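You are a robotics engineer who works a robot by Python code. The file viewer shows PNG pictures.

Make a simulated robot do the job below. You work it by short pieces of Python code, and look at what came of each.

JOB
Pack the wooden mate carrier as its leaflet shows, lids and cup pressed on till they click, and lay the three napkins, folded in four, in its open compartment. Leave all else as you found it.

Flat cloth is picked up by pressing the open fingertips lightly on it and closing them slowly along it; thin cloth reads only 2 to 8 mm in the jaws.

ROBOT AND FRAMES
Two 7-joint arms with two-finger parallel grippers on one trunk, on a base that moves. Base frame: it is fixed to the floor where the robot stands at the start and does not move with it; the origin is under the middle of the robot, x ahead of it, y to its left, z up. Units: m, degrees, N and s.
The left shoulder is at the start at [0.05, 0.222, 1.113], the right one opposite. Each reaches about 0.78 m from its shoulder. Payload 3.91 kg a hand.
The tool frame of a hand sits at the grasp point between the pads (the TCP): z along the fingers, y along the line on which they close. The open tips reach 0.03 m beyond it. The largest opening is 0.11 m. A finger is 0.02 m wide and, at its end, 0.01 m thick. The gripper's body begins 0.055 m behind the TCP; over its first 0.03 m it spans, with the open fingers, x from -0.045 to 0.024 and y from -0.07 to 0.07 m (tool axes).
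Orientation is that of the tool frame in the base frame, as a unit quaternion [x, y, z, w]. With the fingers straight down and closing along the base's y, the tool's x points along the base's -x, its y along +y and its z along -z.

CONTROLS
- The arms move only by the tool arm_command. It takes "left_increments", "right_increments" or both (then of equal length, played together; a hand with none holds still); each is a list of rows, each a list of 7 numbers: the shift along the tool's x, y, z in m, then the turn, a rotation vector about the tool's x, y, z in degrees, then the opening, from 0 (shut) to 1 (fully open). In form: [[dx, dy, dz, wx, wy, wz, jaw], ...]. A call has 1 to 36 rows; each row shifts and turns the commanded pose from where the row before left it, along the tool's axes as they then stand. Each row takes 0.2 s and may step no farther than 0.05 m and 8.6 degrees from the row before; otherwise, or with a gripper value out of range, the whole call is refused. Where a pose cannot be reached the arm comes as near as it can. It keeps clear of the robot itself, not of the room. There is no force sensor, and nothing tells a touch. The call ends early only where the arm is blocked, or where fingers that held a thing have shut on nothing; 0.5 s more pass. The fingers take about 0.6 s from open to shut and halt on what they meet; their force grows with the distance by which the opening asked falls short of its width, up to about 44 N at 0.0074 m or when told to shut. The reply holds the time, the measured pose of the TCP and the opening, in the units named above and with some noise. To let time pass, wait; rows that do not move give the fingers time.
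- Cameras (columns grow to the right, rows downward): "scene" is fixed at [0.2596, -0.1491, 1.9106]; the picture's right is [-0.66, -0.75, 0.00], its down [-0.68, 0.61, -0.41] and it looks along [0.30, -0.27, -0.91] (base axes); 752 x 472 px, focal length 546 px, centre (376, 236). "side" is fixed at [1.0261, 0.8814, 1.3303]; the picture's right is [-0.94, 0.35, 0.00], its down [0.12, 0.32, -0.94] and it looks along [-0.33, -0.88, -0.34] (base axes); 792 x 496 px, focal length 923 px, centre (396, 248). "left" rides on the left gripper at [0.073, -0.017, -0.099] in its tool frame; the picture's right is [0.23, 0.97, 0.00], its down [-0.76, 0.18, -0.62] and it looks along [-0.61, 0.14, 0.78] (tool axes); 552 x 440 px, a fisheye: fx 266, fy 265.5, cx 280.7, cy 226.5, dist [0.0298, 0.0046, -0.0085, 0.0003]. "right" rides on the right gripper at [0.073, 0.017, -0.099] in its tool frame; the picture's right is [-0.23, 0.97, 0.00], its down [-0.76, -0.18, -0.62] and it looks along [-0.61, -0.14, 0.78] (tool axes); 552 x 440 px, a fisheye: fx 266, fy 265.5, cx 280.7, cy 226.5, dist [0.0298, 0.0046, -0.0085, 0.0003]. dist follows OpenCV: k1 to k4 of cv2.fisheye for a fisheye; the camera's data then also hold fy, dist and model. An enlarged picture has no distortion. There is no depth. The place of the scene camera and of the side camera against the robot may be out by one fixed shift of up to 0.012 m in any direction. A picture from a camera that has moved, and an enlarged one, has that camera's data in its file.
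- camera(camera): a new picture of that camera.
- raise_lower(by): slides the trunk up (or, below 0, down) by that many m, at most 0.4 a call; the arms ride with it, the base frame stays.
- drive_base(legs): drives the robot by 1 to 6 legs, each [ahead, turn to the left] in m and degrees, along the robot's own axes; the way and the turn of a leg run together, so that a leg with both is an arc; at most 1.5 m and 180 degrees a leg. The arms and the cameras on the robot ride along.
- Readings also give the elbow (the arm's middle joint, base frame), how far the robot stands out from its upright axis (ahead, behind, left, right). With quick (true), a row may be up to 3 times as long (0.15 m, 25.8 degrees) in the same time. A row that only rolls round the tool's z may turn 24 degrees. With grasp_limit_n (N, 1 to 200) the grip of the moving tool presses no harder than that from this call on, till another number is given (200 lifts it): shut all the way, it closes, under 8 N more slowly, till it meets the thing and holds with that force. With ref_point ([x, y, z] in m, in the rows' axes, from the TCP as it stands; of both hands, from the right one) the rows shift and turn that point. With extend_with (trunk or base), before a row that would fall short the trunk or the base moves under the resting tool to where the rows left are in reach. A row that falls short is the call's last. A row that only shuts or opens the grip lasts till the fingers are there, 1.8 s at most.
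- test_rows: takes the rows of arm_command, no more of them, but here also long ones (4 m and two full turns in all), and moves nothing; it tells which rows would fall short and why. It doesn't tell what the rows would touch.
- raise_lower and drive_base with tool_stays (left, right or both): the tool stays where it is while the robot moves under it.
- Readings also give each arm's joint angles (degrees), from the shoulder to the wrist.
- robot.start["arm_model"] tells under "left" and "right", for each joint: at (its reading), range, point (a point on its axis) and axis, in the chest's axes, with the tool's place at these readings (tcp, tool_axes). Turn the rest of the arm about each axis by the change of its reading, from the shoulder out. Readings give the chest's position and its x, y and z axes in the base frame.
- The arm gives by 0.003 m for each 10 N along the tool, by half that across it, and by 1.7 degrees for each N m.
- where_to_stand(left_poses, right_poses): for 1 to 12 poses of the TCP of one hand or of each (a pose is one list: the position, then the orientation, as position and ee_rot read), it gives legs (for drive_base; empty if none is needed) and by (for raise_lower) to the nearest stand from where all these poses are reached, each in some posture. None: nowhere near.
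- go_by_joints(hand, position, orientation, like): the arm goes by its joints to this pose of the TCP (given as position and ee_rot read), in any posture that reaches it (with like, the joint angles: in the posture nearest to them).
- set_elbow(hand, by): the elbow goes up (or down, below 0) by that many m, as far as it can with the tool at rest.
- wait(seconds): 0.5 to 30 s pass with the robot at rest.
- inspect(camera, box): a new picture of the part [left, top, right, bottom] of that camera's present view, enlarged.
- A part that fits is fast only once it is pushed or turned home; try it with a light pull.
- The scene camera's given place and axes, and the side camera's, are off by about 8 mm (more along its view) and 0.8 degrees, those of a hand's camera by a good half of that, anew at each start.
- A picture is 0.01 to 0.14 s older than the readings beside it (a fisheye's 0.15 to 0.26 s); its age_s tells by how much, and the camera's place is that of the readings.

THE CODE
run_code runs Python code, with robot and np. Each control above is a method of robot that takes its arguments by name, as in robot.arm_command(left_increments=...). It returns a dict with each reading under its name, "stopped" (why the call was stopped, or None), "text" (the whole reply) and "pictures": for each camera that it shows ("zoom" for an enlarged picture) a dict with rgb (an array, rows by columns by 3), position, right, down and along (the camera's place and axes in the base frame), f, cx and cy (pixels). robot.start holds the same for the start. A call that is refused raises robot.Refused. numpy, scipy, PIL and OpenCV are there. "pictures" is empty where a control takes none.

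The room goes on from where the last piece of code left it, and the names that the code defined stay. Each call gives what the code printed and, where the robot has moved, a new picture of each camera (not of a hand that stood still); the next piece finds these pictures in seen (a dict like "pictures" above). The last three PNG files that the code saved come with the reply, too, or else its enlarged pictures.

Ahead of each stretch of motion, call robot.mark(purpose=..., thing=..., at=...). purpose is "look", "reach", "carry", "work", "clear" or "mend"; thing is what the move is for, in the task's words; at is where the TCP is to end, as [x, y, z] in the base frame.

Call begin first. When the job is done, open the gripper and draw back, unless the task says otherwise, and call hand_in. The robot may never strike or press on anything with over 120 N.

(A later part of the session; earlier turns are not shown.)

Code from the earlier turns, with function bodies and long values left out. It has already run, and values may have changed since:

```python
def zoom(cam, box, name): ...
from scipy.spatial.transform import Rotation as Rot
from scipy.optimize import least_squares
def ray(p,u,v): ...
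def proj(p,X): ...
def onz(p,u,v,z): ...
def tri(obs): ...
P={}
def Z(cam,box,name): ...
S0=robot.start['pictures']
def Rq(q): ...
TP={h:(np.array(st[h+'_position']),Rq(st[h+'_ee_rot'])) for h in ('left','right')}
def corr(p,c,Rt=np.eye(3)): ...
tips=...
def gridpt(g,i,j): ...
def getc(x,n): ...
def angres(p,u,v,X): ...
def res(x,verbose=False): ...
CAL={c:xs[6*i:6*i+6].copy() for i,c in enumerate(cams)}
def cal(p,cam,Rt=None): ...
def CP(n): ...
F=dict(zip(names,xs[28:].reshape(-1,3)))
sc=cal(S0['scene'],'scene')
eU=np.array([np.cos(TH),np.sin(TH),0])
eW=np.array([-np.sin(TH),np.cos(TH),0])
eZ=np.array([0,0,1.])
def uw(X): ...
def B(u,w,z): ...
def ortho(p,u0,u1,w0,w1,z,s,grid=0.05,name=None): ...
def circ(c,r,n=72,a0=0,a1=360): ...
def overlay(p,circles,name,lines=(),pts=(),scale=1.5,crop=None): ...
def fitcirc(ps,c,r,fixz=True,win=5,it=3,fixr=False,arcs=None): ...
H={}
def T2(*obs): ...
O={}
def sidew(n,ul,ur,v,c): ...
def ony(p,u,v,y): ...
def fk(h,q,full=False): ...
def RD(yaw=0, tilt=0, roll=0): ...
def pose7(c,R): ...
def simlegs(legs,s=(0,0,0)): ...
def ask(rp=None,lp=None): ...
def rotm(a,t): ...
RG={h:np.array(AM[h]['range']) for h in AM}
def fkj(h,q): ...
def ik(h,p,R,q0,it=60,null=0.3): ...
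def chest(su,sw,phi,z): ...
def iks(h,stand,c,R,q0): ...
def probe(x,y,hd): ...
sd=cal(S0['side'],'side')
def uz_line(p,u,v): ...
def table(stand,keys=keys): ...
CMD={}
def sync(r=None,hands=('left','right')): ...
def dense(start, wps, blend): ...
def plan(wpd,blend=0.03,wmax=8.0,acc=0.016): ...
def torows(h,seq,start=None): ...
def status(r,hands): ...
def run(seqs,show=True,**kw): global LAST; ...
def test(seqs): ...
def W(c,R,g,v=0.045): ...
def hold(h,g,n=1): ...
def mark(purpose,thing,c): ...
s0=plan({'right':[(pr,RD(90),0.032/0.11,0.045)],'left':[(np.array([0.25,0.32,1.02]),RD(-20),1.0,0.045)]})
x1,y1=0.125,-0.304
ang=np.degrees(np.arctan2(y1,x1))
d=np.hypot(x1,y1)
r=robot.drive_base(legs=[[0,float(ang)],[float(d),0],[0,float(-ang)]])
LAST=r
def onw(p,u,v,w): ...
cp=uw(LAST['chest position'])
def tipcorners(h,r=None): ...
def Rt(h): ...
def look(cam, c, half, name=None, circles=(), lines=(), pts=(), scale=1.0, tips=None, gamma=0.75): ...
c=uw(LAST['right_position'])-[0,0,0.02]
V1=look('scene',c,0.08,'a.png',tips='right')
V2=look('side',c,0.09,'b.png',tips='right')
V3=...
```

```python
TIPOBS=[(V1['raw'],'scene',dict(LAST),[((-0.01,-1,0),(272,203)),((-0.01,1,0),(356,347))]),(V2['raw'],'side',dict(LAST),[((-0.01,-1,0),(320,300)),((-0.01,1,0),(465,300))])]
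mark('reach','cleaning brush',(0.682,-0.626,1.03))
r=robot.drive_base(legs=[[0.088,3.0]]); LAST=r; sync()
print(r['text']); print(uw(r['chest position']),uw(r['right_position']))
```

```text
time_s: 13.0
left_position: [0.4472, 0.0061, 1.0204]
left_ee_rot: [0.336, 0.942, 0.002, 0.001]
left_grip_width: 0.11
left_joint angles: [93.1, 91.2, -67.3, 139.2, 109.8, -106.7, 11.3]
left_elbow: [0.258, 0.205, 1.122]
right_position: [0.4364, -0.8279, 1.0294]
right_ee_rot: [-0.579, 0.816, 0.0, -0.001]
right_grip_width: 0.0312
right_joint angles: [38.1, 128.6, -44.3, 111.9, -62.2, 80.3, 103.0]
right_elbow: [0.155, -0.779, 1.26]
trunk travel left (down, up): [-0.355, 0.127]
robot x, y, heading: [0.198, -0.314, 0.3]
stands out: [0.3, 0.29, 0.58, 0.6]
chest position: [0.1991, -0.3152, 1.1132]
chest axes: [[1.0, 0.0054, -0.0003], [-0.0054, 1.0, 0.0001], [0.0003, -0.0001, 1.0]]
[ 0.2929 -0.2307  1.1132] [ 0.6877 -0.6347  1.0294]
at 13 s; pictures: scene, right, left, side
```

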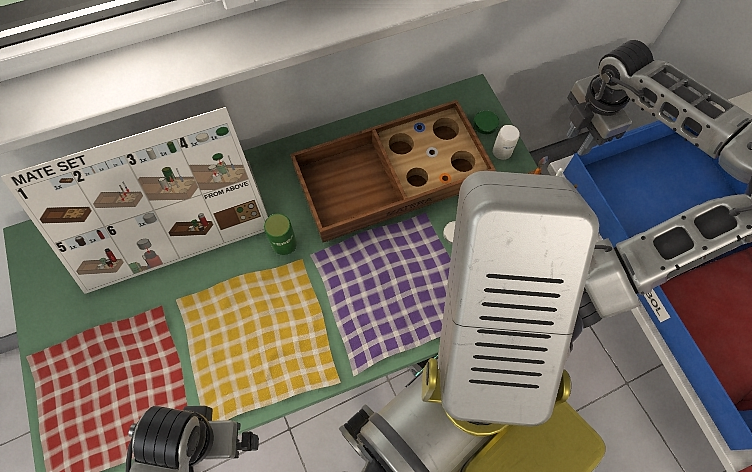

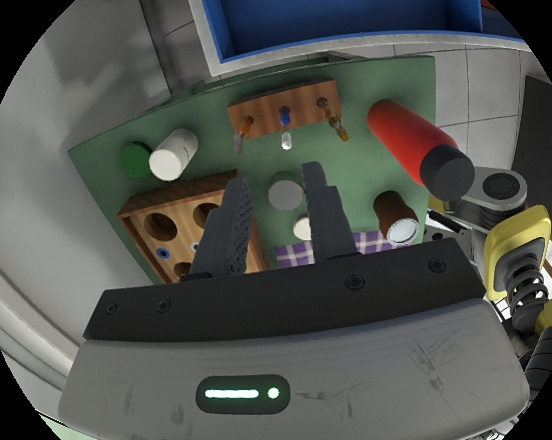

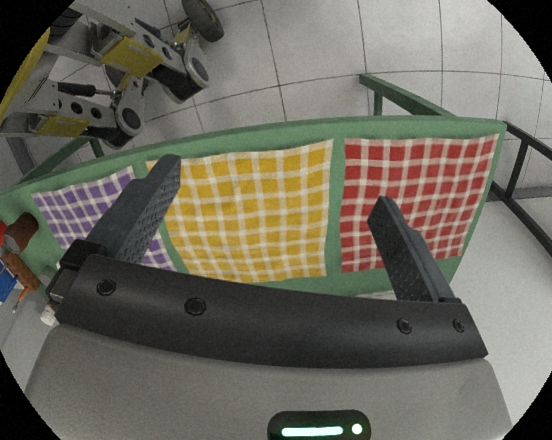

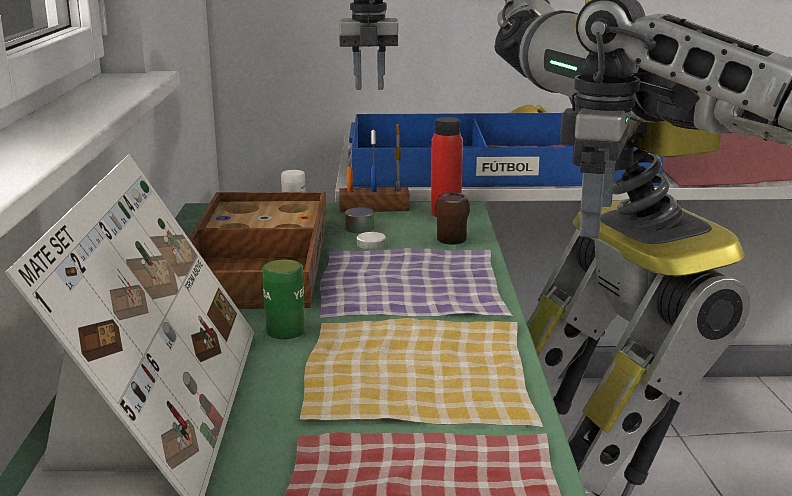

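```python
pts=[uw(F[k]) for k in ('st_spoon','st_brush','st_bomb','brush_top','bomb_top','st_c1','st_c2','car_NR','car_FR','sugar_top','ring_blue','ring_grey','go_top')]
V4=look('right',(0.68,-0.625,0.85),0.075,'a.png',pts=pts,scale=1.6)
V5=look('right',(0.89,-0.52,0.80),0.12,'b.png',pts=pts,circles=[(H[k][0],H[k][1]) for k in H]+[((0.928,-0.608,0.7765),0.029)],scale=1.6)
V6=look('right',(0.70,-0.46,0.79),0.075,'c.png',circles=[(O[k][0],O[k][1]) for k in ('cup','wlid')],scale=1.6)
ST_A=dict(LAST)
```

```text
at 13 s; pictures: a.png, b.png, c.png
```

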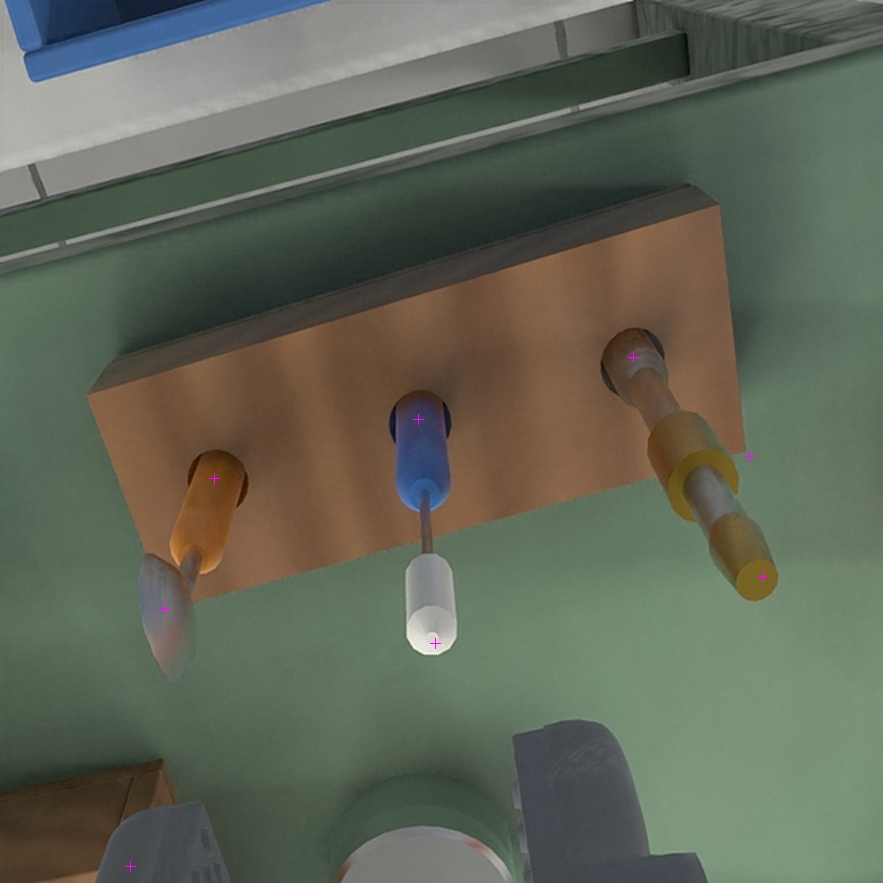

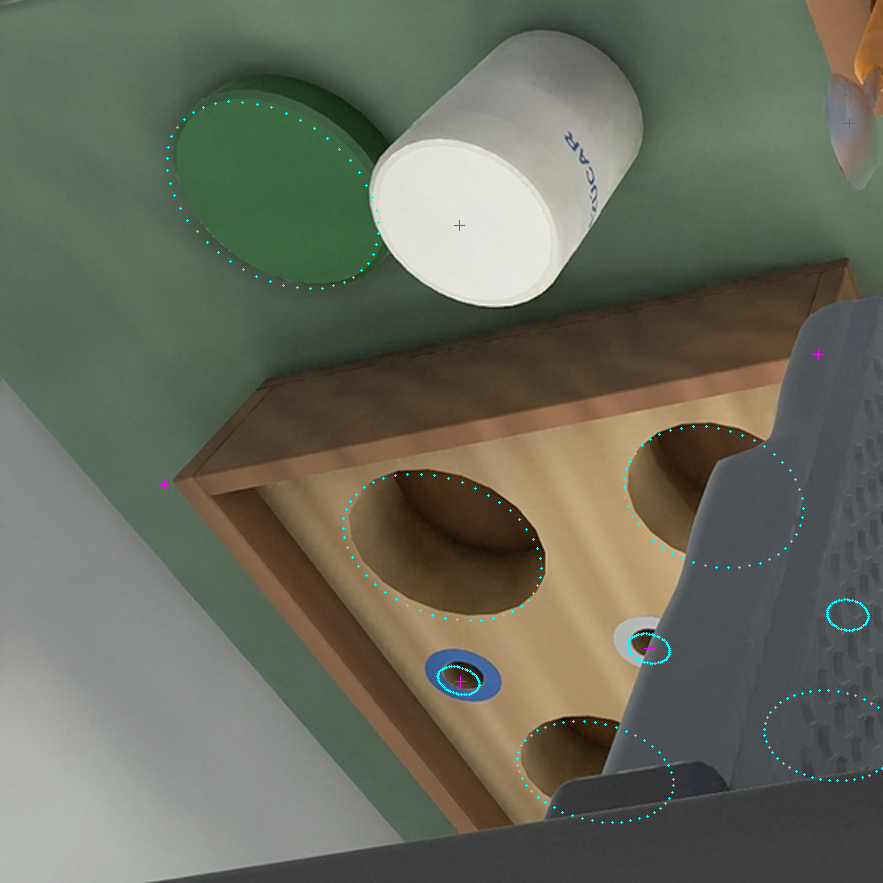

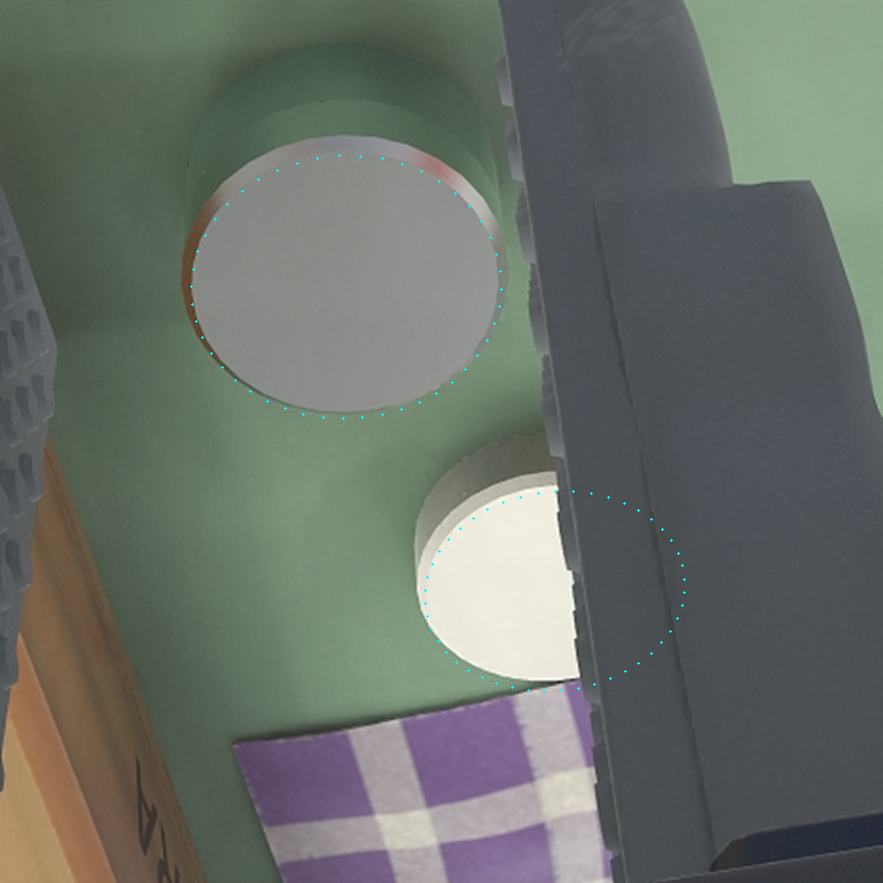

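```python
def un(u,v,s=1.6): return ((u+0.5)/s-0.5,(v+0.5)/s-0.5)
HOBS=[]
for V,k,u,v in ((V4,'st_spoon',218,481),(V4,'st_brush',420.5,422),(V4,'st_bomb',633,362),(V4,'brush_top',432,638),(V4,'bomb_top',757,580),(V4,'st_c2',746,452),
   (V5,'car_FR',173,481),(V5,'ring_blue',463,675),(V5,'hole_th',446,541),(V5,'sugar_top',463,223),(V3,'st_spoon',553,471),(V3,'st_brush',630,447),(V3,'st_bomb',712,419),(V3,'ring_blue',405,755),(V3,'ring_grey',491,740),(V3,'hole_th',389,700),(V3,'hole_go',508,674),(V3,'sugar_top',360,580)):
    HOBS.append((V['raw'],V['Rt'],F[k],*un(u,v),0.0005))
HOBS.append((V6['raw'],V6['Rt'],B(*O['cup'][0]),*un(345,280),0.0005))
for n,h,(a,b),u,v in tips:
    if n[0]=='r': HOBS.append((P[n],TP['right'][1],TP['right'][0]+TP['right'][1]@[a,b,0.03],u,v,0.0004))
def hres(c):
    o=[]
    for raw,Rr,X,u,v,s in HOBS:
        p=corr(raw,c,Rr); o+=list((proj(p,X)-[u,v])/p['f']*np.linalg.norm(X-p['position'])/s)
    return np.array(o+list(c[:3]/0.003)+list(c[3:]/0.006))
s_=least_squares(hres,CAL['right'],loss='soft_l1',x_scale=0.003)
print(s_.x*[1000,1000,1000,57.3,57.3,57.3]); print((hres(s_.x)[:-6].reshape(-1,2)*0.5).round(1).T)
CAL['right']=s_.x
def recal(V,cam='right'):
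    p=cal(V['raw'],cam,V['Rt']); p['raw']=V['raw']; p['Rt']=V['Rt']; return p
V4,V5,V6=recal(V4),recal(V5),recal(V6)
print('glid',fitcirc([V5,CP('s_car')],(0.9275,-0.608,0.7765),0.029,fixz=False,win=3))
print('cup',fitcirc([V6,CP('s_lids')],O['cup'][0],O['cup'][1],fixz=False,win=3))
print('brush top',uw(onz(V4,*un(432,638),0.9212)),'bomb top',uw(onz(V4,*un(757,580),0.9309)),'bowl',uw(onz(V4,*un(167,617),0.879)))
R90=RD(90)
sA=plan({'right':[W((0.6815,-0.6256,0.965),R90,0.03,0.035),W((0.6815,-0.6256,0.924),R90,0.03,0.015)]},blend=0.02)
test(sA)
sv=CMD['right']; CMD['right']=list(sA['right'][-1])
sB=plan({'right':[W((0.6815,-0.6256,0.965),R90,0,0.015),W((0.69,-0.61,1.0),R90,0),W((0.93,-0.445,1.0),R90,0),W((0.9538,-0.4366,0.975),R90,0,0.02),W((0.9538,-0.4366,0.925),R90,0,0.02)]})
CMD['right']=sv
test({'right':sA['right']+sB['right']})
```

```text
[ 0.2278  3.2536 -3.5736  0.2057 -0.3231 -0.3043]
[[-0.4 -0.2  0.1  0.3  0.3  0.8 -1.2 -0.3  0.4  0.2 -0.7 -0.1  0.   1.  -0.4  0.2  0.3 -0.   0.2  0.4  0.4 -1.4 -1.6]
 [-0.5 -0.2 -0.6  1.  -0.2  1.5 -0.7  0.3  1.6 -0.1 -0.9 -1.2 -0.3  0.5 -1.   0.5  1.2 -0.2  1.7 -0.8 -0.2  0.4  0.5]]
glid (array([ 0.9283, -0.6081,  0.7757]), np.float64(0.028905265963886678), 0.47867162728840057)
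cup (array([ 0.7085, -0.4979,  0.7935]), np.float64(0.025424880410720118), 0.247781528984021)
brush top [ 0.6814 -0.6261  0.9212] bomb top [ 0.6337 -0.6281  0.9309] bowl [ 0.7306 -0.6241  0.879 ]
7 rows: every row is in reach
24 rows: every row is in reach
at 13 s; pictures: scene, side
```

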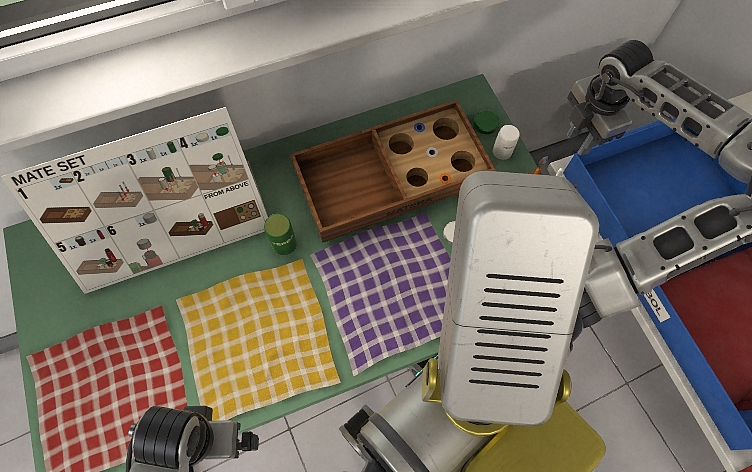

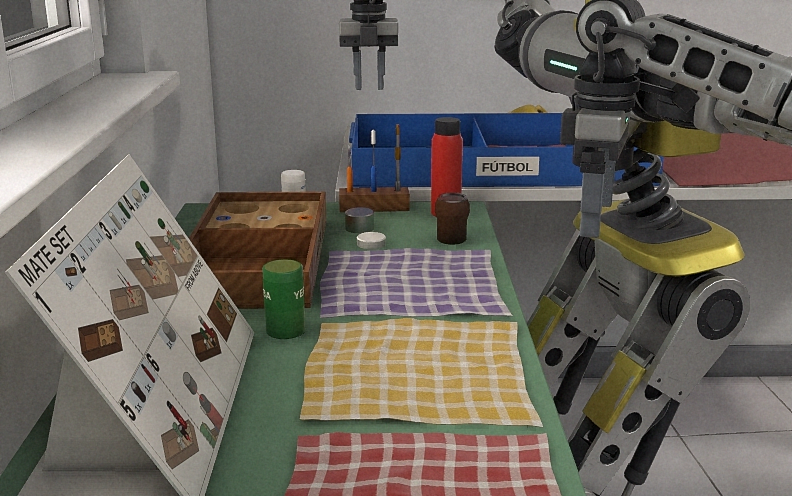

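```python
mark('reach','cleaning brush',(0.6815,-0.6258,0.924))
sA=plan({'right':[W((0.6815,-0.6258,0.965),R90,0.028,0.035),W((0.6815,-0.6258,0.924),R90,0.028,0.015)]},blend=0.02)
run(sA)
r=run({'right':hold('right',0)},grasp_limit_n=14)
assert 0.004<r['right_grip_width']<0.012
mark('carry','cleaning brush',(0.9538,-0.4366,0.926))
sB=plan({'right':[W((0.6815,-0.6258,0.995),R90,0,0.018),W((0.73,-0.565,1.0),R90,0,0.04),W((0.9538,-0.4366,1.0),R90,0,0.04),W((0.9538,-0.4366,0.969),R90,0,0.015)]},blend=0.025)
run(sB)
def holeview(k,half=0.035,z=0.81,extra=(),tips=None):
    c=(*H[k][0][:2],z); cs=[(H[k][0],H[k][1])]+list(extra)
    return look('scene',c,half*1.6,'a.png',circles=cs,tips=tips),look('side',c,half*1.6,'b.png',circles=cs,tips=tips),look('right',c,half,'c.png',circles=cs,scale=1.3,tips=tips)
Vs=holeview('br')
```

```text
right uwz [ 0.6818 -0.6251  0.9241] err mm [0.3 0.7 0.1] rot err [-0.16 -0.03  0.28] grip 0.0282 q [ 35. 123. -58. 118. -73.  63. 109.] elbow [ 0.43 -0.69  1.24]
t 14.8 chest [ 0.2931 -0.2305  1.1132] stopped None
right uwz [ 0.6818 -0.6251  0.9242] err mm [0.3 0.7 0.2] rot err [-0.16 -0.03 -0.13] grip 0.007 q [ 35. 123. -58. 118. -73.  63. 109.] elbow [ 0.43 -0.69  1.24]
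t 16.6 chest [ 0.2931 -0.2305  1.1132] stopped None
right uwz [ 0.9542 -0.4359  0.969 ] err mm [0.4 0.7 0. ] rot err [-0.16 -0.03 -0.13] grip 0.007 q [-61. 143.  30.  53. -46.  76. 108.] elbow [ 0.68 -0.51  1.22]
t 20.4 chest [ 0.2931 -0.2305  1.1128] stopped None
at 20 s; pictures: scene, right, side, a.png, b.png, c.png
```

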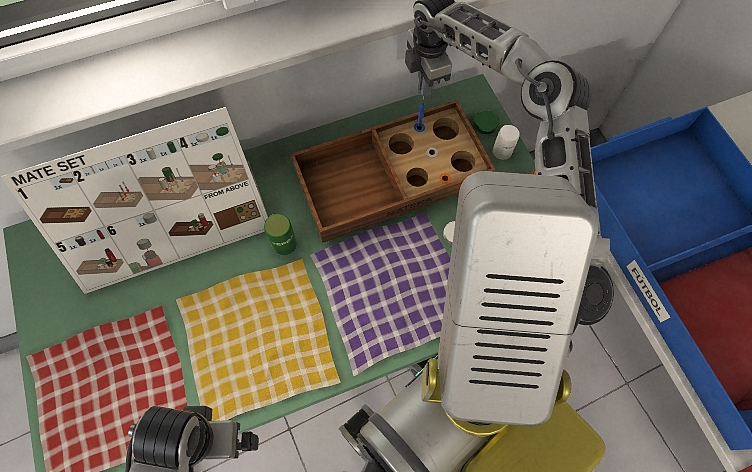

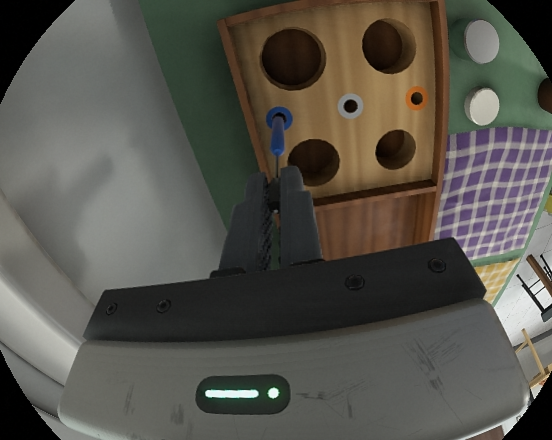

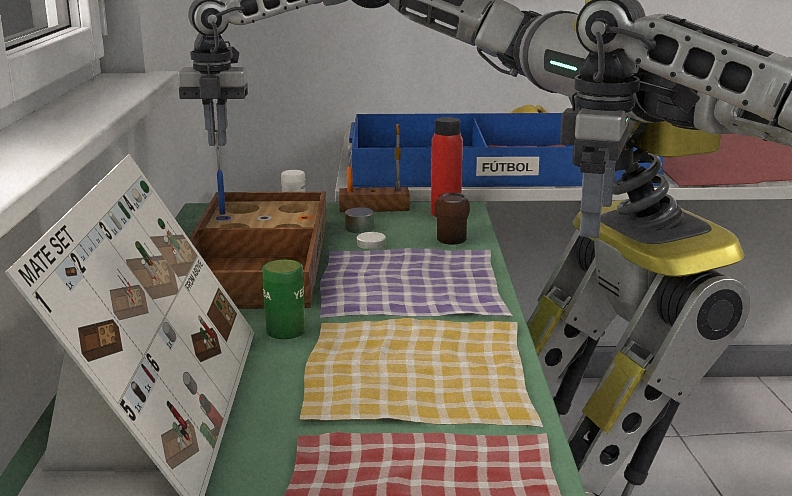

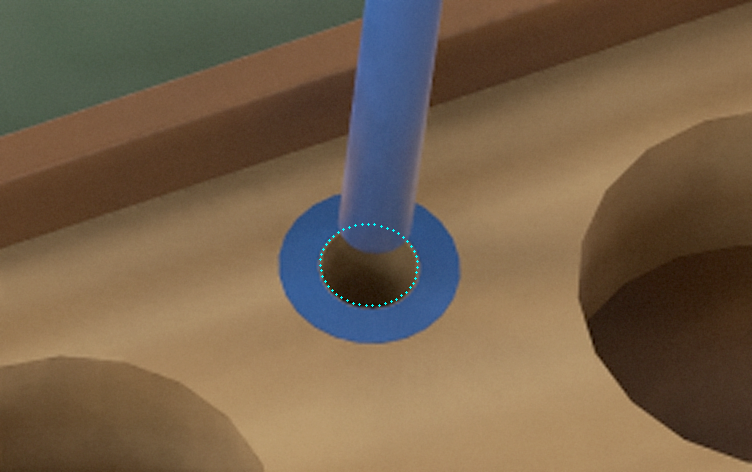

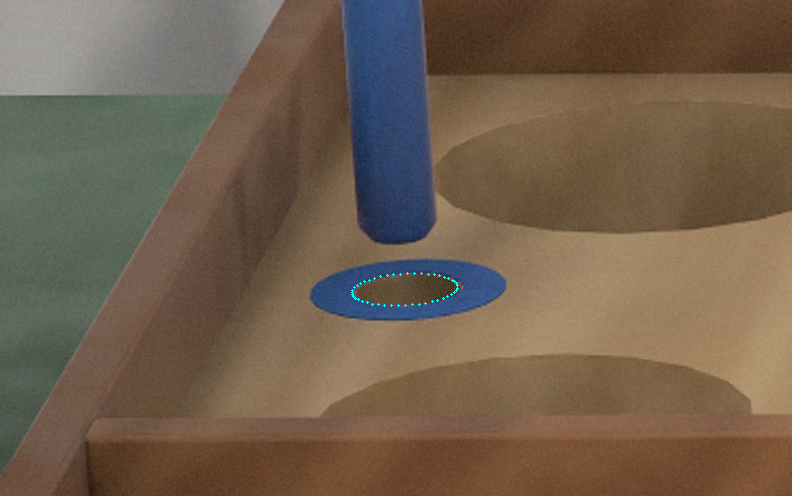

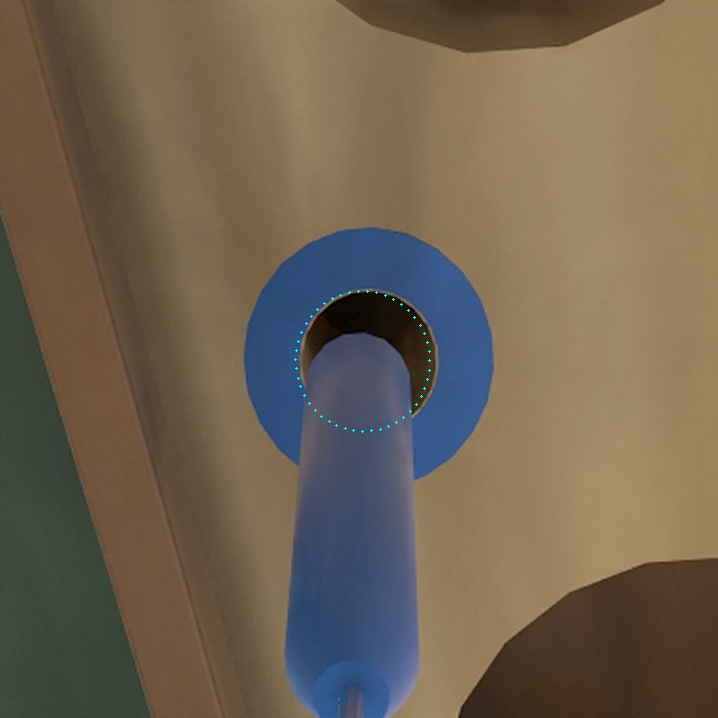

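```python
mark('carry','cleaning brush',(0.953,-0.4366,0.927))
run(plan({'right':[W((0.953,-0.4366,0.964),R90,0,0.006),W((0.953,-0.4366,0.927),R90,0,0.012)]},blend=0.003))
mark('clear','cleaning brush',(0.953,-0.4366,0.975))
run({'right':hold('right',0.028)},show=False)
sA=plan({'right':[W((0.953,-0.4366,0.985),R90,0.028,0.03),W((0.7302,-0.6248,0.965),R90,0.028),W((0.7302,-0.6248,0.856),R90,0.028,0.025)]},blend=0.028)
t=test(sA)
assert 'every row is in reach' in t['text']
mark('reach','spoon',(0.7302,-0.6248,0.856))
run(sA)
a=look('side',(0.73,-0.625,0.85),0.1,'a.png'); b=look('right',(0.73,-0.625,0.83),0.04,'b.png'); c=look('scene',(0.92,-0.44,0.85),0.1,'c.png')
```

```text
right uwz [ 0.9532 -0.4366  0.9263] err mm [ 0.2  0.  -0.7] rot err [-0.09  0.07 -0.04] grip 0.007 q [-65. 142.  32.  55. -48.  71. 109.] elbow [ 0.69 -0.51  1.2 ]
t 21.8 chest [ 0.2931 -0.2305  1.1133] stopped None
15 rows: every row is in reach
right uwz [ 0.7306 -0.6245  0.8556] err mm [ 0.4  0.3 -0.4] rot err [-0.09  0.07 -0.13] grip 0.0279 q [ 20. 110. -50. 107. -79.  58. 112.] elbow [ 0.5 -0.7  1.2]
t 25.9 chest [ 0.293  -0.2306  1.1126] stopped None
at 26 s; pictures: scene, right, side, a.png, b.png, c.png
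```

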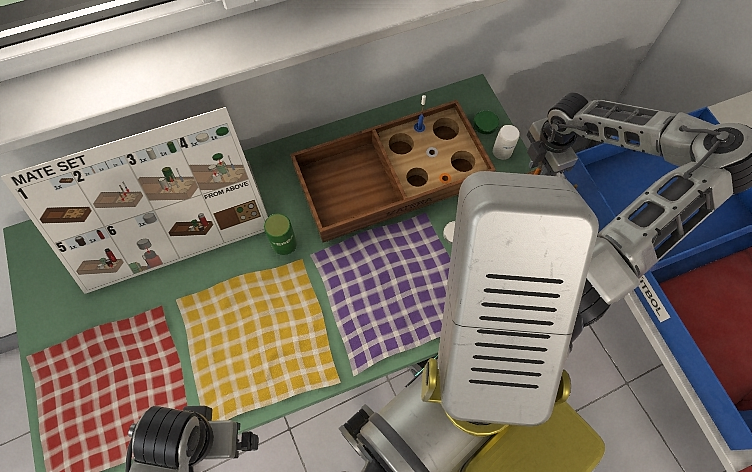

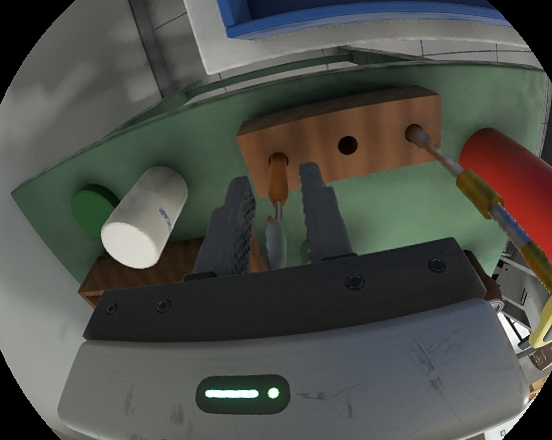

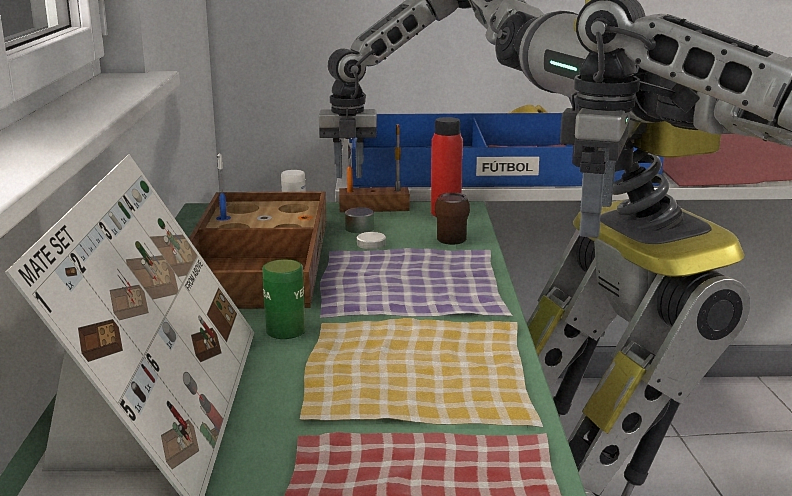

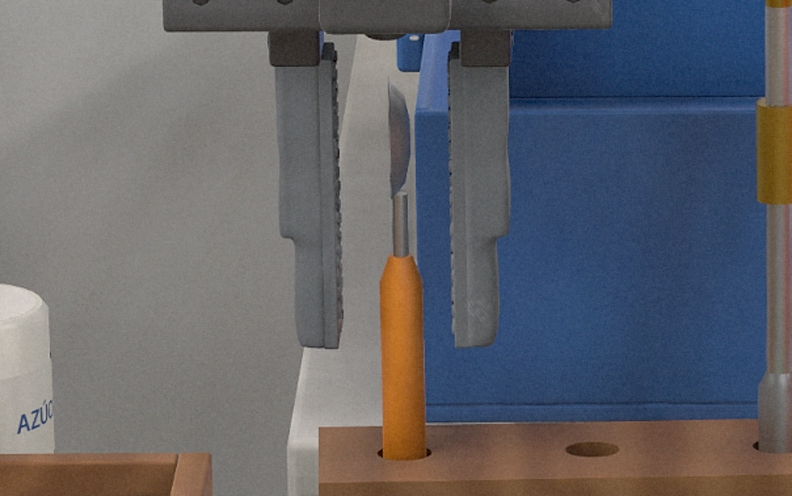

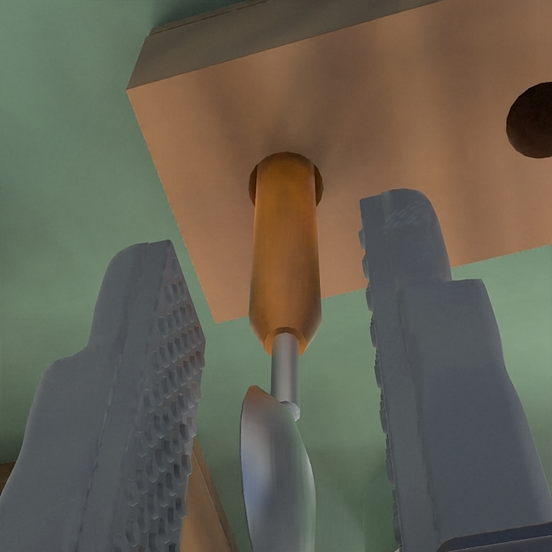

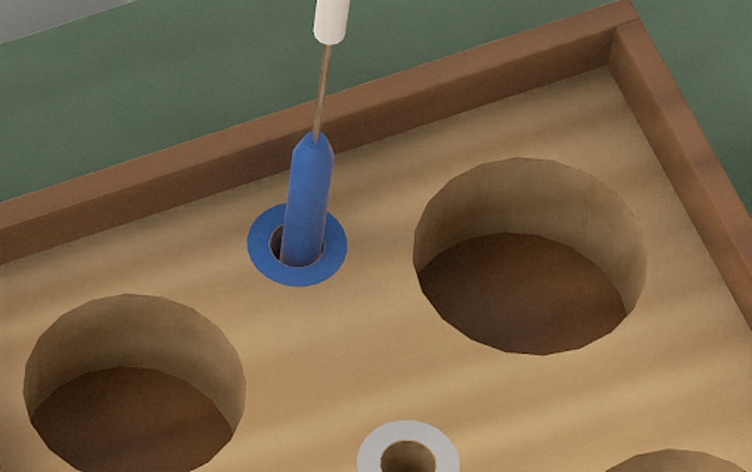

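```python
r=run({'right':hold('right',0)},grasp_limit_n=14)
assert 0.007<r['right_grip_width']<0.013
mark('carry','spoon',(0.805,-0.4358,0.859))
sB=plan({'right':[W((0.7302,-0.6248,0.928),R90,0,0.018),W((0.75,-0.57,0.932),R90,0,0.04),W((0.805,-0.4358,0.932),R90,0,0.04),W((0.805,-0.4358,0.901),R90,0,0.015)]},blend=0.025)
run(sB)
Vs=holeview('sp')
```

```text
right uwz [ 0.7305 -0.6245  0.8555] err mm [ 0.3  0.3 -0.5] rot err [-0.09  0.07 -0.13] grip 0.0097 q [ 20. 110. -50. 107. -79.  57. 112.] elbow [ 0.5 -0.7  1.2]
t 27.4 chest [ 0.293  -0.2305  1.1126] stopped None
right uwz [ 0.8057 -0.4354  0.9011] err mm [0.7 0.4 0.1] rot err [-0.09  0.07 -0.13] grip 0.0097 q [  45.   65.  -38.  104. -105.  104.  139.] elbow [ 0.61 -0.63  1.03]
t 30.6 chest [ 0.2931 -0.2305  1.1139] stopped None
at 31 s; pictures: scene, right, side, a.png, b.png, c.png
```

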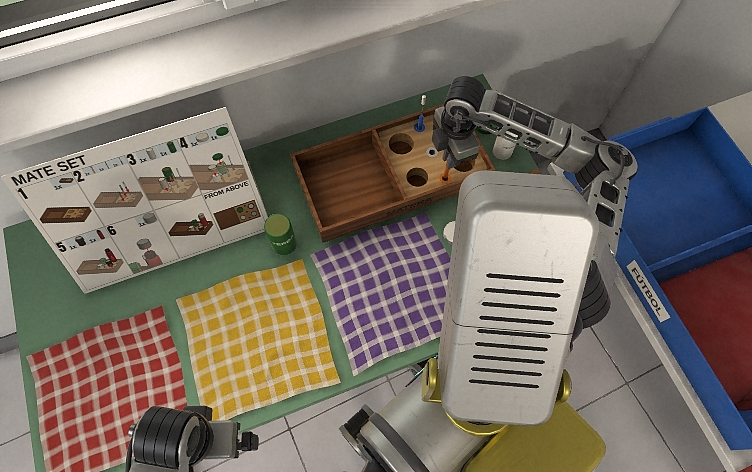

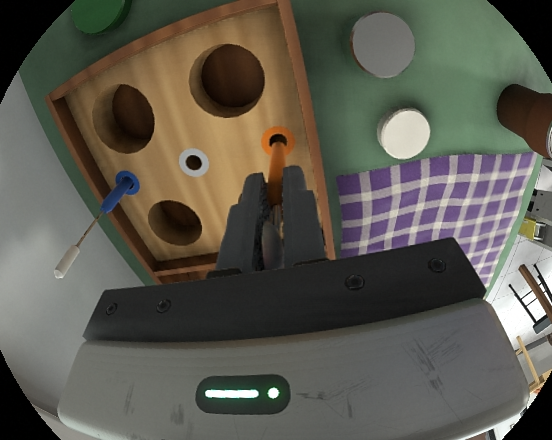

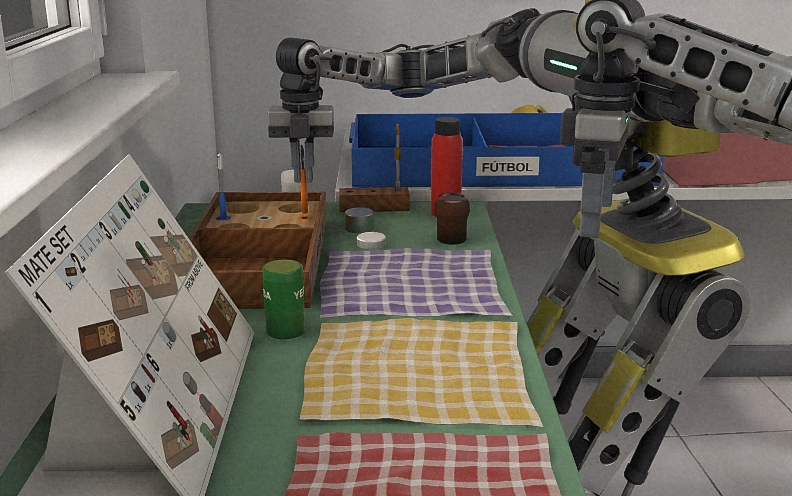

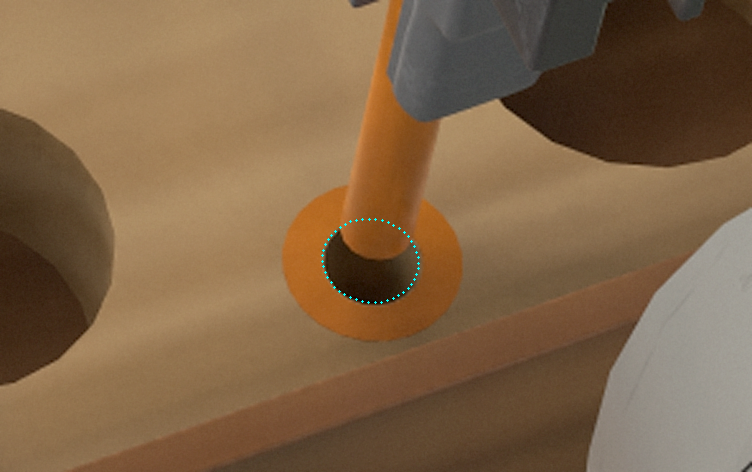

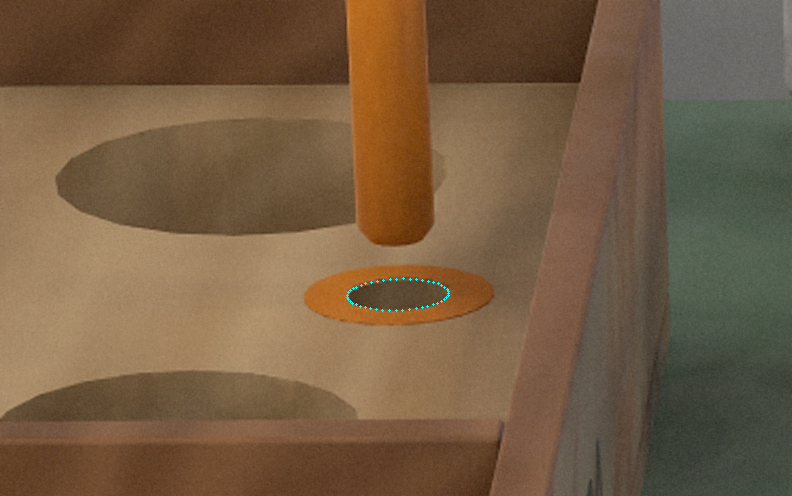

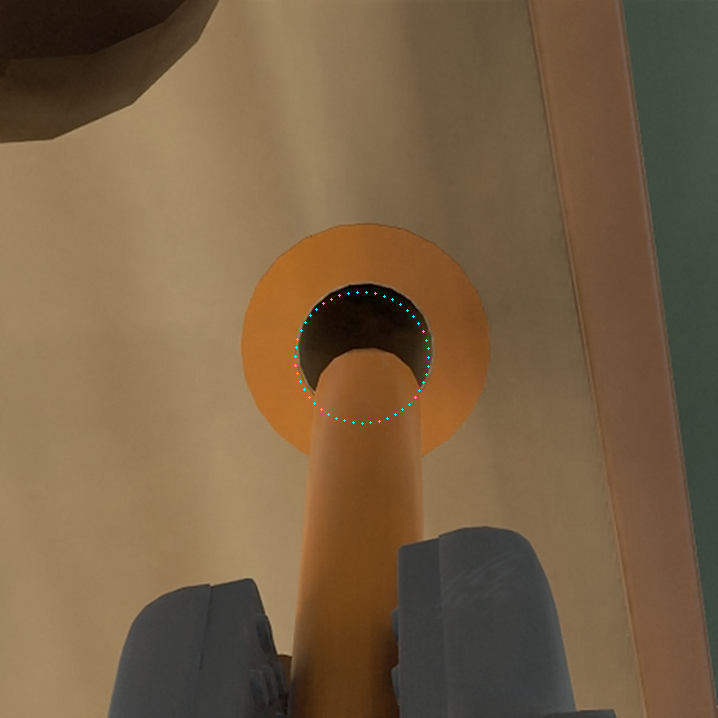

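```python
def chestT(r=None):
    r=r or LAST; return np.array(r['chest position']),np.array(r['chest axes']).T
def simarm(h,seq,q0=None,Wt=None,ch=None):
    cp,cR=ch or chestT(); q=np.array(q0 if q0 is not None else LAST[h+'_joint angles'],float); out=[]
    Wi=np.eye(7) if Wt is None else np.diag(1/np.array(Wt,float)); lo,hi=RG[h].T
    for p,R,j in seq:
        pl=cR.T@(p-cp); Rl=cR.T@R
        for k in range(25):
            P_,Rr,pts,J=fkj(h,q); e=np.concatenate([pl-P_,Rot.from_matrix(Rl@Rr.T).as_rotvec()])
            if np.linalg.norm(e)<2e-5: break
            dq=Wi@J.T@np.linalg.solve(J@Wi@J.T+1e-5*np.eye(6),e); dq*=min(1,0.05/np.abs(dq).max())
            q=np.clip(q+np.degrees(dq),lo,hi)
        out.append((q.copy(),uw(pts@cR.T+cp),np.linalg.norm(e)))
    return out
o=simarm('right',sB['right'],[20,110,-50,107,-79,57,112]); print(o[-1][0].round(),o[-1][1][3])
sD=plan({'right':[W((0.805,-0.4358,0.859),R90,0,0.012)]})
o=simarm('right',sD['right']); print(o[-1][0].round(),o[-1][1][3])
print(robot.test_rows(right_increments=torows('right',sD['right'])).keys())
a=look('side',(0.6,-0.6,0.97),0.2,'a.png')
```

```text
[  37.   59.  -25.  104. -111.  111.  137.] [ 0.6047 -0.6206  0.9957]
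[  40.   65.  -40.  103. -108.   97.  138.] [ 0.5999 -0.6367  1.0185]
dict_keys(['stopped', 'text', 'every row is in reach', 'pictures'])
at 31 s; pictures: scene, side, a.png
```

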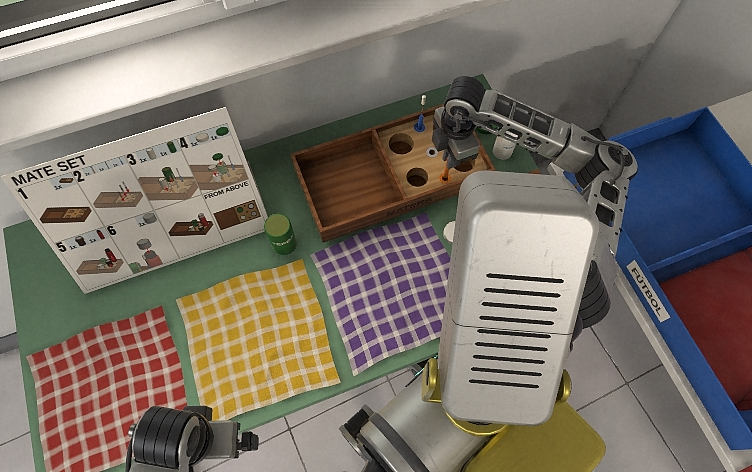

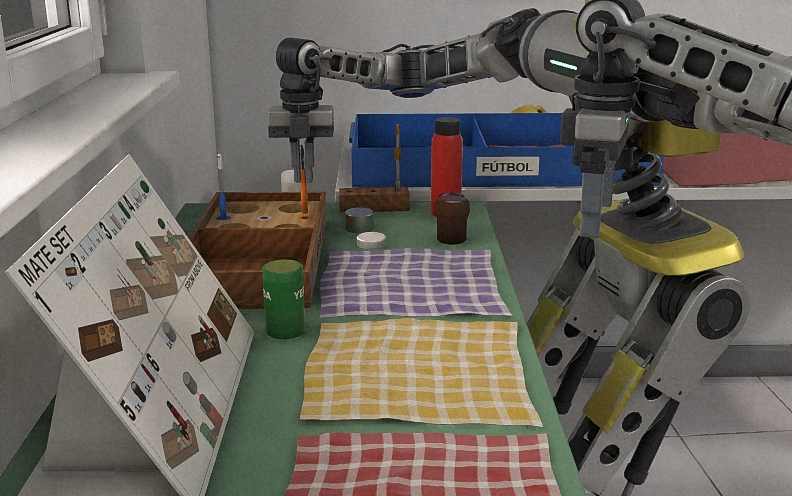

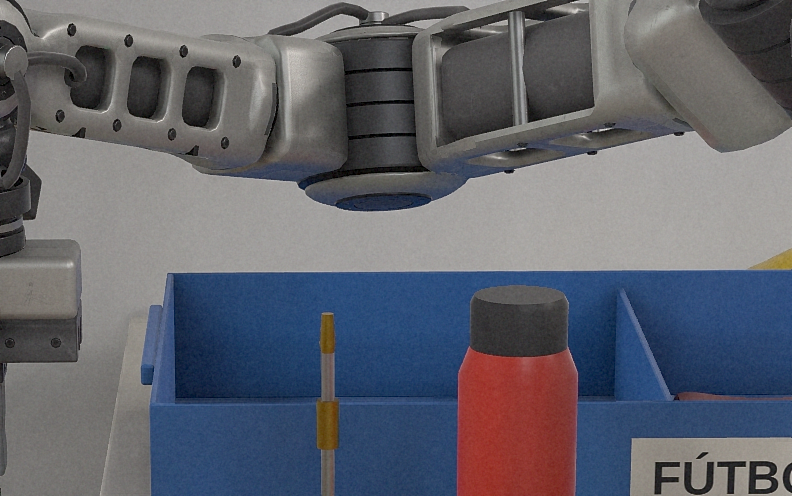

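```python
mark('carry','spoon',(0.805,-0.4358,0.859))
run(plan({'right':[W((0.8048,-0.436,0.8585),R90,0,0.012)]}))
mark('clear','spoon',(0.805,-0.436,0.95))
run({'right':hold('right',0.028)},show=False)
def cylpts(u,w,r,z0,z1):
    L=[]
    for z in np.arange(z1,z0,-0.008):
        a=np.linspace(0,2*np.pi,24,endpoint=False); L.append(np.stack([u+r*np.cos(a),w+r*np.sin(a),np.full(24,z)],1))
    L.append(np.stack([u+r/2*np.cos(a),w+r/2*np.sin(a),np.full(24,z1)],1)); L.append([[u,w,z1]])
    return np.vstack(L)
def wall(a,b,z0,z1):
    n=int(np.linalg.norm(np.subtract(a,b))/0.005)+2; xy=np.linspace(a,b,n)
    return np.vstack([np.column_stack([xy,np.full(n,z)]) for z in np.arange(z1,z0,-0.01)])
def rect(u0,u1,w0,w1,z0,z1): return np.vstack([wall((u0,w0),(u1,w0),z0,z1),wall((u1,w0),(u1,w1),z0,z1),wall((u1,w1),(u0,w1),z0,z1),wall((u0,w1),(u0,w0),z0,z1)])
OB={'thermos':np.vstack([cylpts(0.5386,-0.583,0.03,0.76,0.915),cylpts(0.5386,-0.583,0.0245,0.915,0.95)]),
'gourd':cylpts(0.539,-0.4286,0.0315,0.76,0.842),'cup':cylpts(0.7083,-0.4977,0.027,0.76,0.794),'wlid':cylpts(0.686,-0.4097,0.0265,0.76,0.775),
'glid':cylpts(0.928,-0.608,0.031,0.76,0.776),'sugar':cylpts(0.8413,-0.6102,0.024,0.76,0.84),'yerba':cylpts(0.8052,-0.0445,0.028,0.76,0.86),
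'brush':cylpts(0.9538,-0.4375,0.008,0.80,0.924),'spoon':np.vstack([cylpts(0.8054,-0.4356,0.007,0.8,0.897),cylpts(0.8054,-0.4416,0.005,0.86,0.897),cylpts(0.8054,-0.4296,0.005,0.86,0.897)]),
'bomb':cylpts(0.6337,-0.6283,0.006,0.79,0.931),
'carrier':np.vstack([rect(0.775,0.984,-0.546,-0.125,0.76,0.82),rect(0.783,0.976,-0.538,-0.133,0.79,0.82),wall((0.783,-0.326),(0.976,-0.326),0.77,0.82),wall((0.783,-0.334),(0.976,-0.334),0.8,0.82)]),
'stand':rect(0.611,0.752,-0.652,-0.6,0.76,0.796),'bin':rect(0.15,0.725,-1.0,-0.71,0.78,0.875),
'sill':wall((1.06,-0.8),(1.06,0.5),0.995,1.03),
'leaflet':np.vstack([np.linspace((0.853+t*0.145,-0.03,0.76+t*0.265),(0.853+t*0.145,0.39,0.76+t*0.265),60) for t in np.linspace(0,1,30)])}
def gboxes(h,g):
    s=1 if h=='right' else -1; a=g/2
    bx=[('tip',(-0.01,a,0),(0.01,a+0.011,0.03)),('tip',(-0.01,-a-0.011,0),(0.01,-a,0.03)),('fin',(-0.011,a,-0.04),(0.011,a+0.015,0)),('fin',(-0.011,-a-0.015,-0.04),(0.011,-a,0)),
    ('knk',(-0.013,a,-0.056),(0.013,a+0.017,-0.04)),('knk',(-0.013,-a-0.017,-0.056),(0.013,-a,-0.04)),
    ('body',(-0.026,-0.06,-0.12),(0.026,0.06,-0.055)),('box',(-0.046,-0.02,-0.12),(-0.02,0.02,-0.055)),('wrist',(-0.045,-0.045,-0.24),(0.045,0.045,-0.12)),
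    ('cam',(0.06,s*0.017-0.02,-0.14),(0.105,s*0.017+0.02,-0.088))]
    return [(n,np.array(l),np.array(u)) for n,l,u in bx]
def clear(h,seq,skip=(),gmin=0.0,q0=None,thr=0.02,arm=True,start=None):
    st_=start or CMD[h]; full=[]; prev=st_
    for s in seq:
        for t in (0.34,0.67,1.0): full.append((prev[0]*(1-t)+s[0]*t,s[1],prev[2]*(1-t)+s[2]*t))
        prev=s
    best={}
    OBB={k:v[:,:1]*eU+v[:,1:2]*eW+v[:,2:]*eZ for k,v in OB.items() if k not in skip}
    for i,(p,R,j) in enumerate(full):
        bxs=gboxes(h,max(j*0.11,gmin))
        for k,X in OBB.items():
            L=(X-p)@R; L=L[np.linalg.norm(L,axis=1)<0.3]
            if not len(L): continue
            for n,l,u in bxs:
                d=np.linalg.norm(np.maximum(np.maximum(l-L,L-u),0),axis=1).min()
                if d<best.get(k,(9,))[0]: best[k]=(round(float(d),4),n,i//3)
    print('  clear:',{k:v for k,v in best.items() if v[0]<thr})
    if arm:
        o=simarm(h,seq,q0); ba={}
        for i,(q,pts,e) in enumerate(o):
            S=np.vstack([np.linspace(pts[1],pts[3],12),np.linspace(pts[3],pts[5],12)])
            for k,X in OB.items():
                d=np.linalg.norm(X[::3,None]-S[None],axis=2).min()-0.055
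                if d<ba.get(k,(9,))[0]: ba[k]=(round(float(d),3),i)
        Q=np.array([x[0] for x in o]); mg=np.minimum(Q-RG[h][:,0],RG[h][:,1]-Q).min(0)
        print('  arm:',{k:v for k,v in ba.items() if v[0]<0.05},'elbow z min %.2f end'%min(x[1][3][2] for x in o),o[-1][1][3].round(2),'q',o[-1][0].round(),'margins',mg.round(),'maxerr %.4f'%max(x[2] for x in o))
        return o[-1][0]
def dry(h,segs):
    # segs: list of (name, waypoints, blend, skip, held width)
    sv=CMD[h]; q=None; out=[]
    for n,wp,bl,skip,gm in segs:
        s=plan({h:wp},blend=bl); print(n,len(s[h])); q=clear(h,s[h],skip,gm,q); out.append(s); CMD[h]=list(s[h][-1])
    CMD[h]=sv; return out
ss=dry('right',[('to bomb',[W((0.8048,-0.436,0.97),R90,0.028,0.03),W((0.6332,-0.6285,1.0),R90,0.028),W((0.6332,-0.6285,0.893),R90,0.028,0.025)],0.028,(),0),
('carry',[W((0.6332,-0.6285,0.965),R90,0,0.018),W((0.69,-0.59,0.969),R90,0,0.04),W((0.83,-0.51,0.969),R90,0,0.04),W((0.879,-0.4362,0.969),R90,0,0.03),W((0.879,-0.4362,0.896),R90,0,0.015)],0.025,('bomb',),0.012)])
test({'right':ss[0]['right']+ss[1]['right']})
```

```text
right uwz [ 0.8057 -0.4358  0.8581] err mm [ 0.9  0.2 -0.4] rot err [-0.16 -0.03 -0.13] grip 0.0097 q [  40.   65.  -40.  103. -108.   97.  138.] elbow [ 0.6  -0.64  1.02]
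t 31.7 chest [ 0.2931 -0.2305  1.1139] stopped None
to bomb 16
  clear: {'thermos': (0.0152, 'body', 15), 'spoon': (0.0064, 'tip', 2), 'bomb': (0.0075, 'fin', 15), 'carrier': (0.0121, 'tip', 0)}
  arm: {'thermos': (0.032, 0), 'bomb': (0.039, 0)} elbow z min 1.02 end [ 0.39 -0.7   1.22] q [ 52. 126. -77. 126. -83.  62. 111.] margins [107.  16.  70.  18.  57.   2.  32.] maxerr 0.0000
carry 19
  clear: {'thermos': (0.0153, 'body', 0)}
  arm: {'thermos': (0.044, 18), 'bomb': (0.042, 18)} elbow z min 1.02 end [ 0.64 -0.59  1.02] q [  55.   55.  -42.   83. -112.  104.  127.] margins [107.  17.  72.  18.  52.   1.  44.] maxerr 0.0000
35 rows: every row is in reach
at 33 s; pictures: scene, right, side
```

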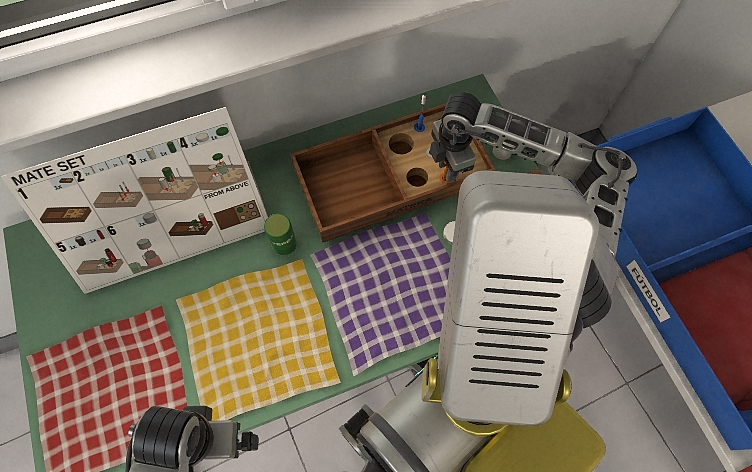

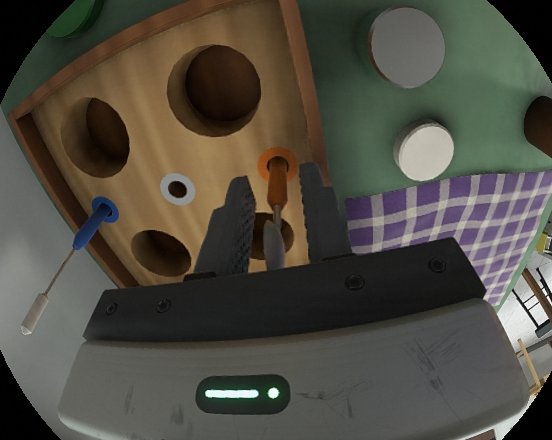

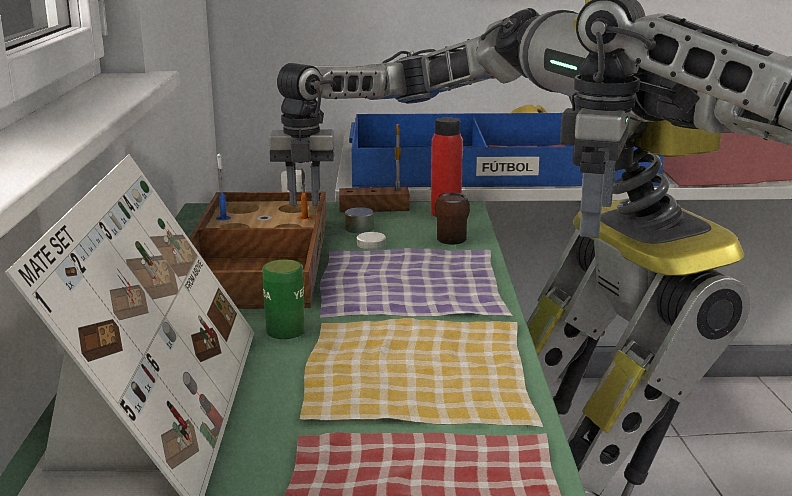

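```python
mark('reach','bombilla',(0.633,-0.6285,0.896))
run(plan({'right':[W((0.8048,-0.436,0.97),R90,0.028,0.03),W((0.633,-0.6285,1.0),R90,0.028),W((0.633,-0.6285,0.896),R90,0.028,0.025)]},blend=0.028))
r=run({'right':hold('right',0)},grasp_limit_n=14)
assert 0.008<r['right_grip_width']<0.014
mark('carry','bombilla',(0.879,-0.4362,0.899))
run(plan({'right':[W((0.633,-0.6285,0.968),R90,0,0.018),W((0.69,-0.595,0.972),R90,0,0.04),W((0.83,-0.51,0.972),R90,0,0.04),W((0.8786,-0.4362,0.968),R90,0,0.03),W((0.8786,-0.4362,0.941),R90,0,0.015)]},blend=0.025))
Vs=holeview('bo')
```

```text
right uwz [ 0.6333 -0.6285  0.8955] err mm [ 0.3 -0.  -0.5] rot err [-0.09  0.07 -0.13] grip 0.0277 q [ 56. 125. -78. 126. -84.  65. 111.] elbow [ 0.38 -0.7   1.2 ]
t 36.3 chest [ 0.2931 -0.2305  1.1129] stopped None
right uwz [ 0.6333 -0.6287  0.8956] err mm [ 0.3 -0.2 -0.4] rot err [-0.09  0.07 -0.13] grip 0.0108 q [ 56. 126. -78. 126. -84.  65. 111.] elbow [ 0.38 -0.7   1.2 ]
t 37.9 chest [ 0.2931 -0.2305  1.1129] stopped None
right uwz [ 0.8792 -0.4357  0.9405] err mm [ 0.6  0.5 -0.5] rot err [-0.09  0.07 -0.13] grip 0.0108 q [  68.   58.  -54.   83. -104.  105.  130.] elbow [ 0.65 -0.6   1.06]
t 41.5 chest [ 0.293  -0.2304  1.1138] stopped None
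at 42 s; pictures: scene, right, side, a.png, b.png, c.png
```

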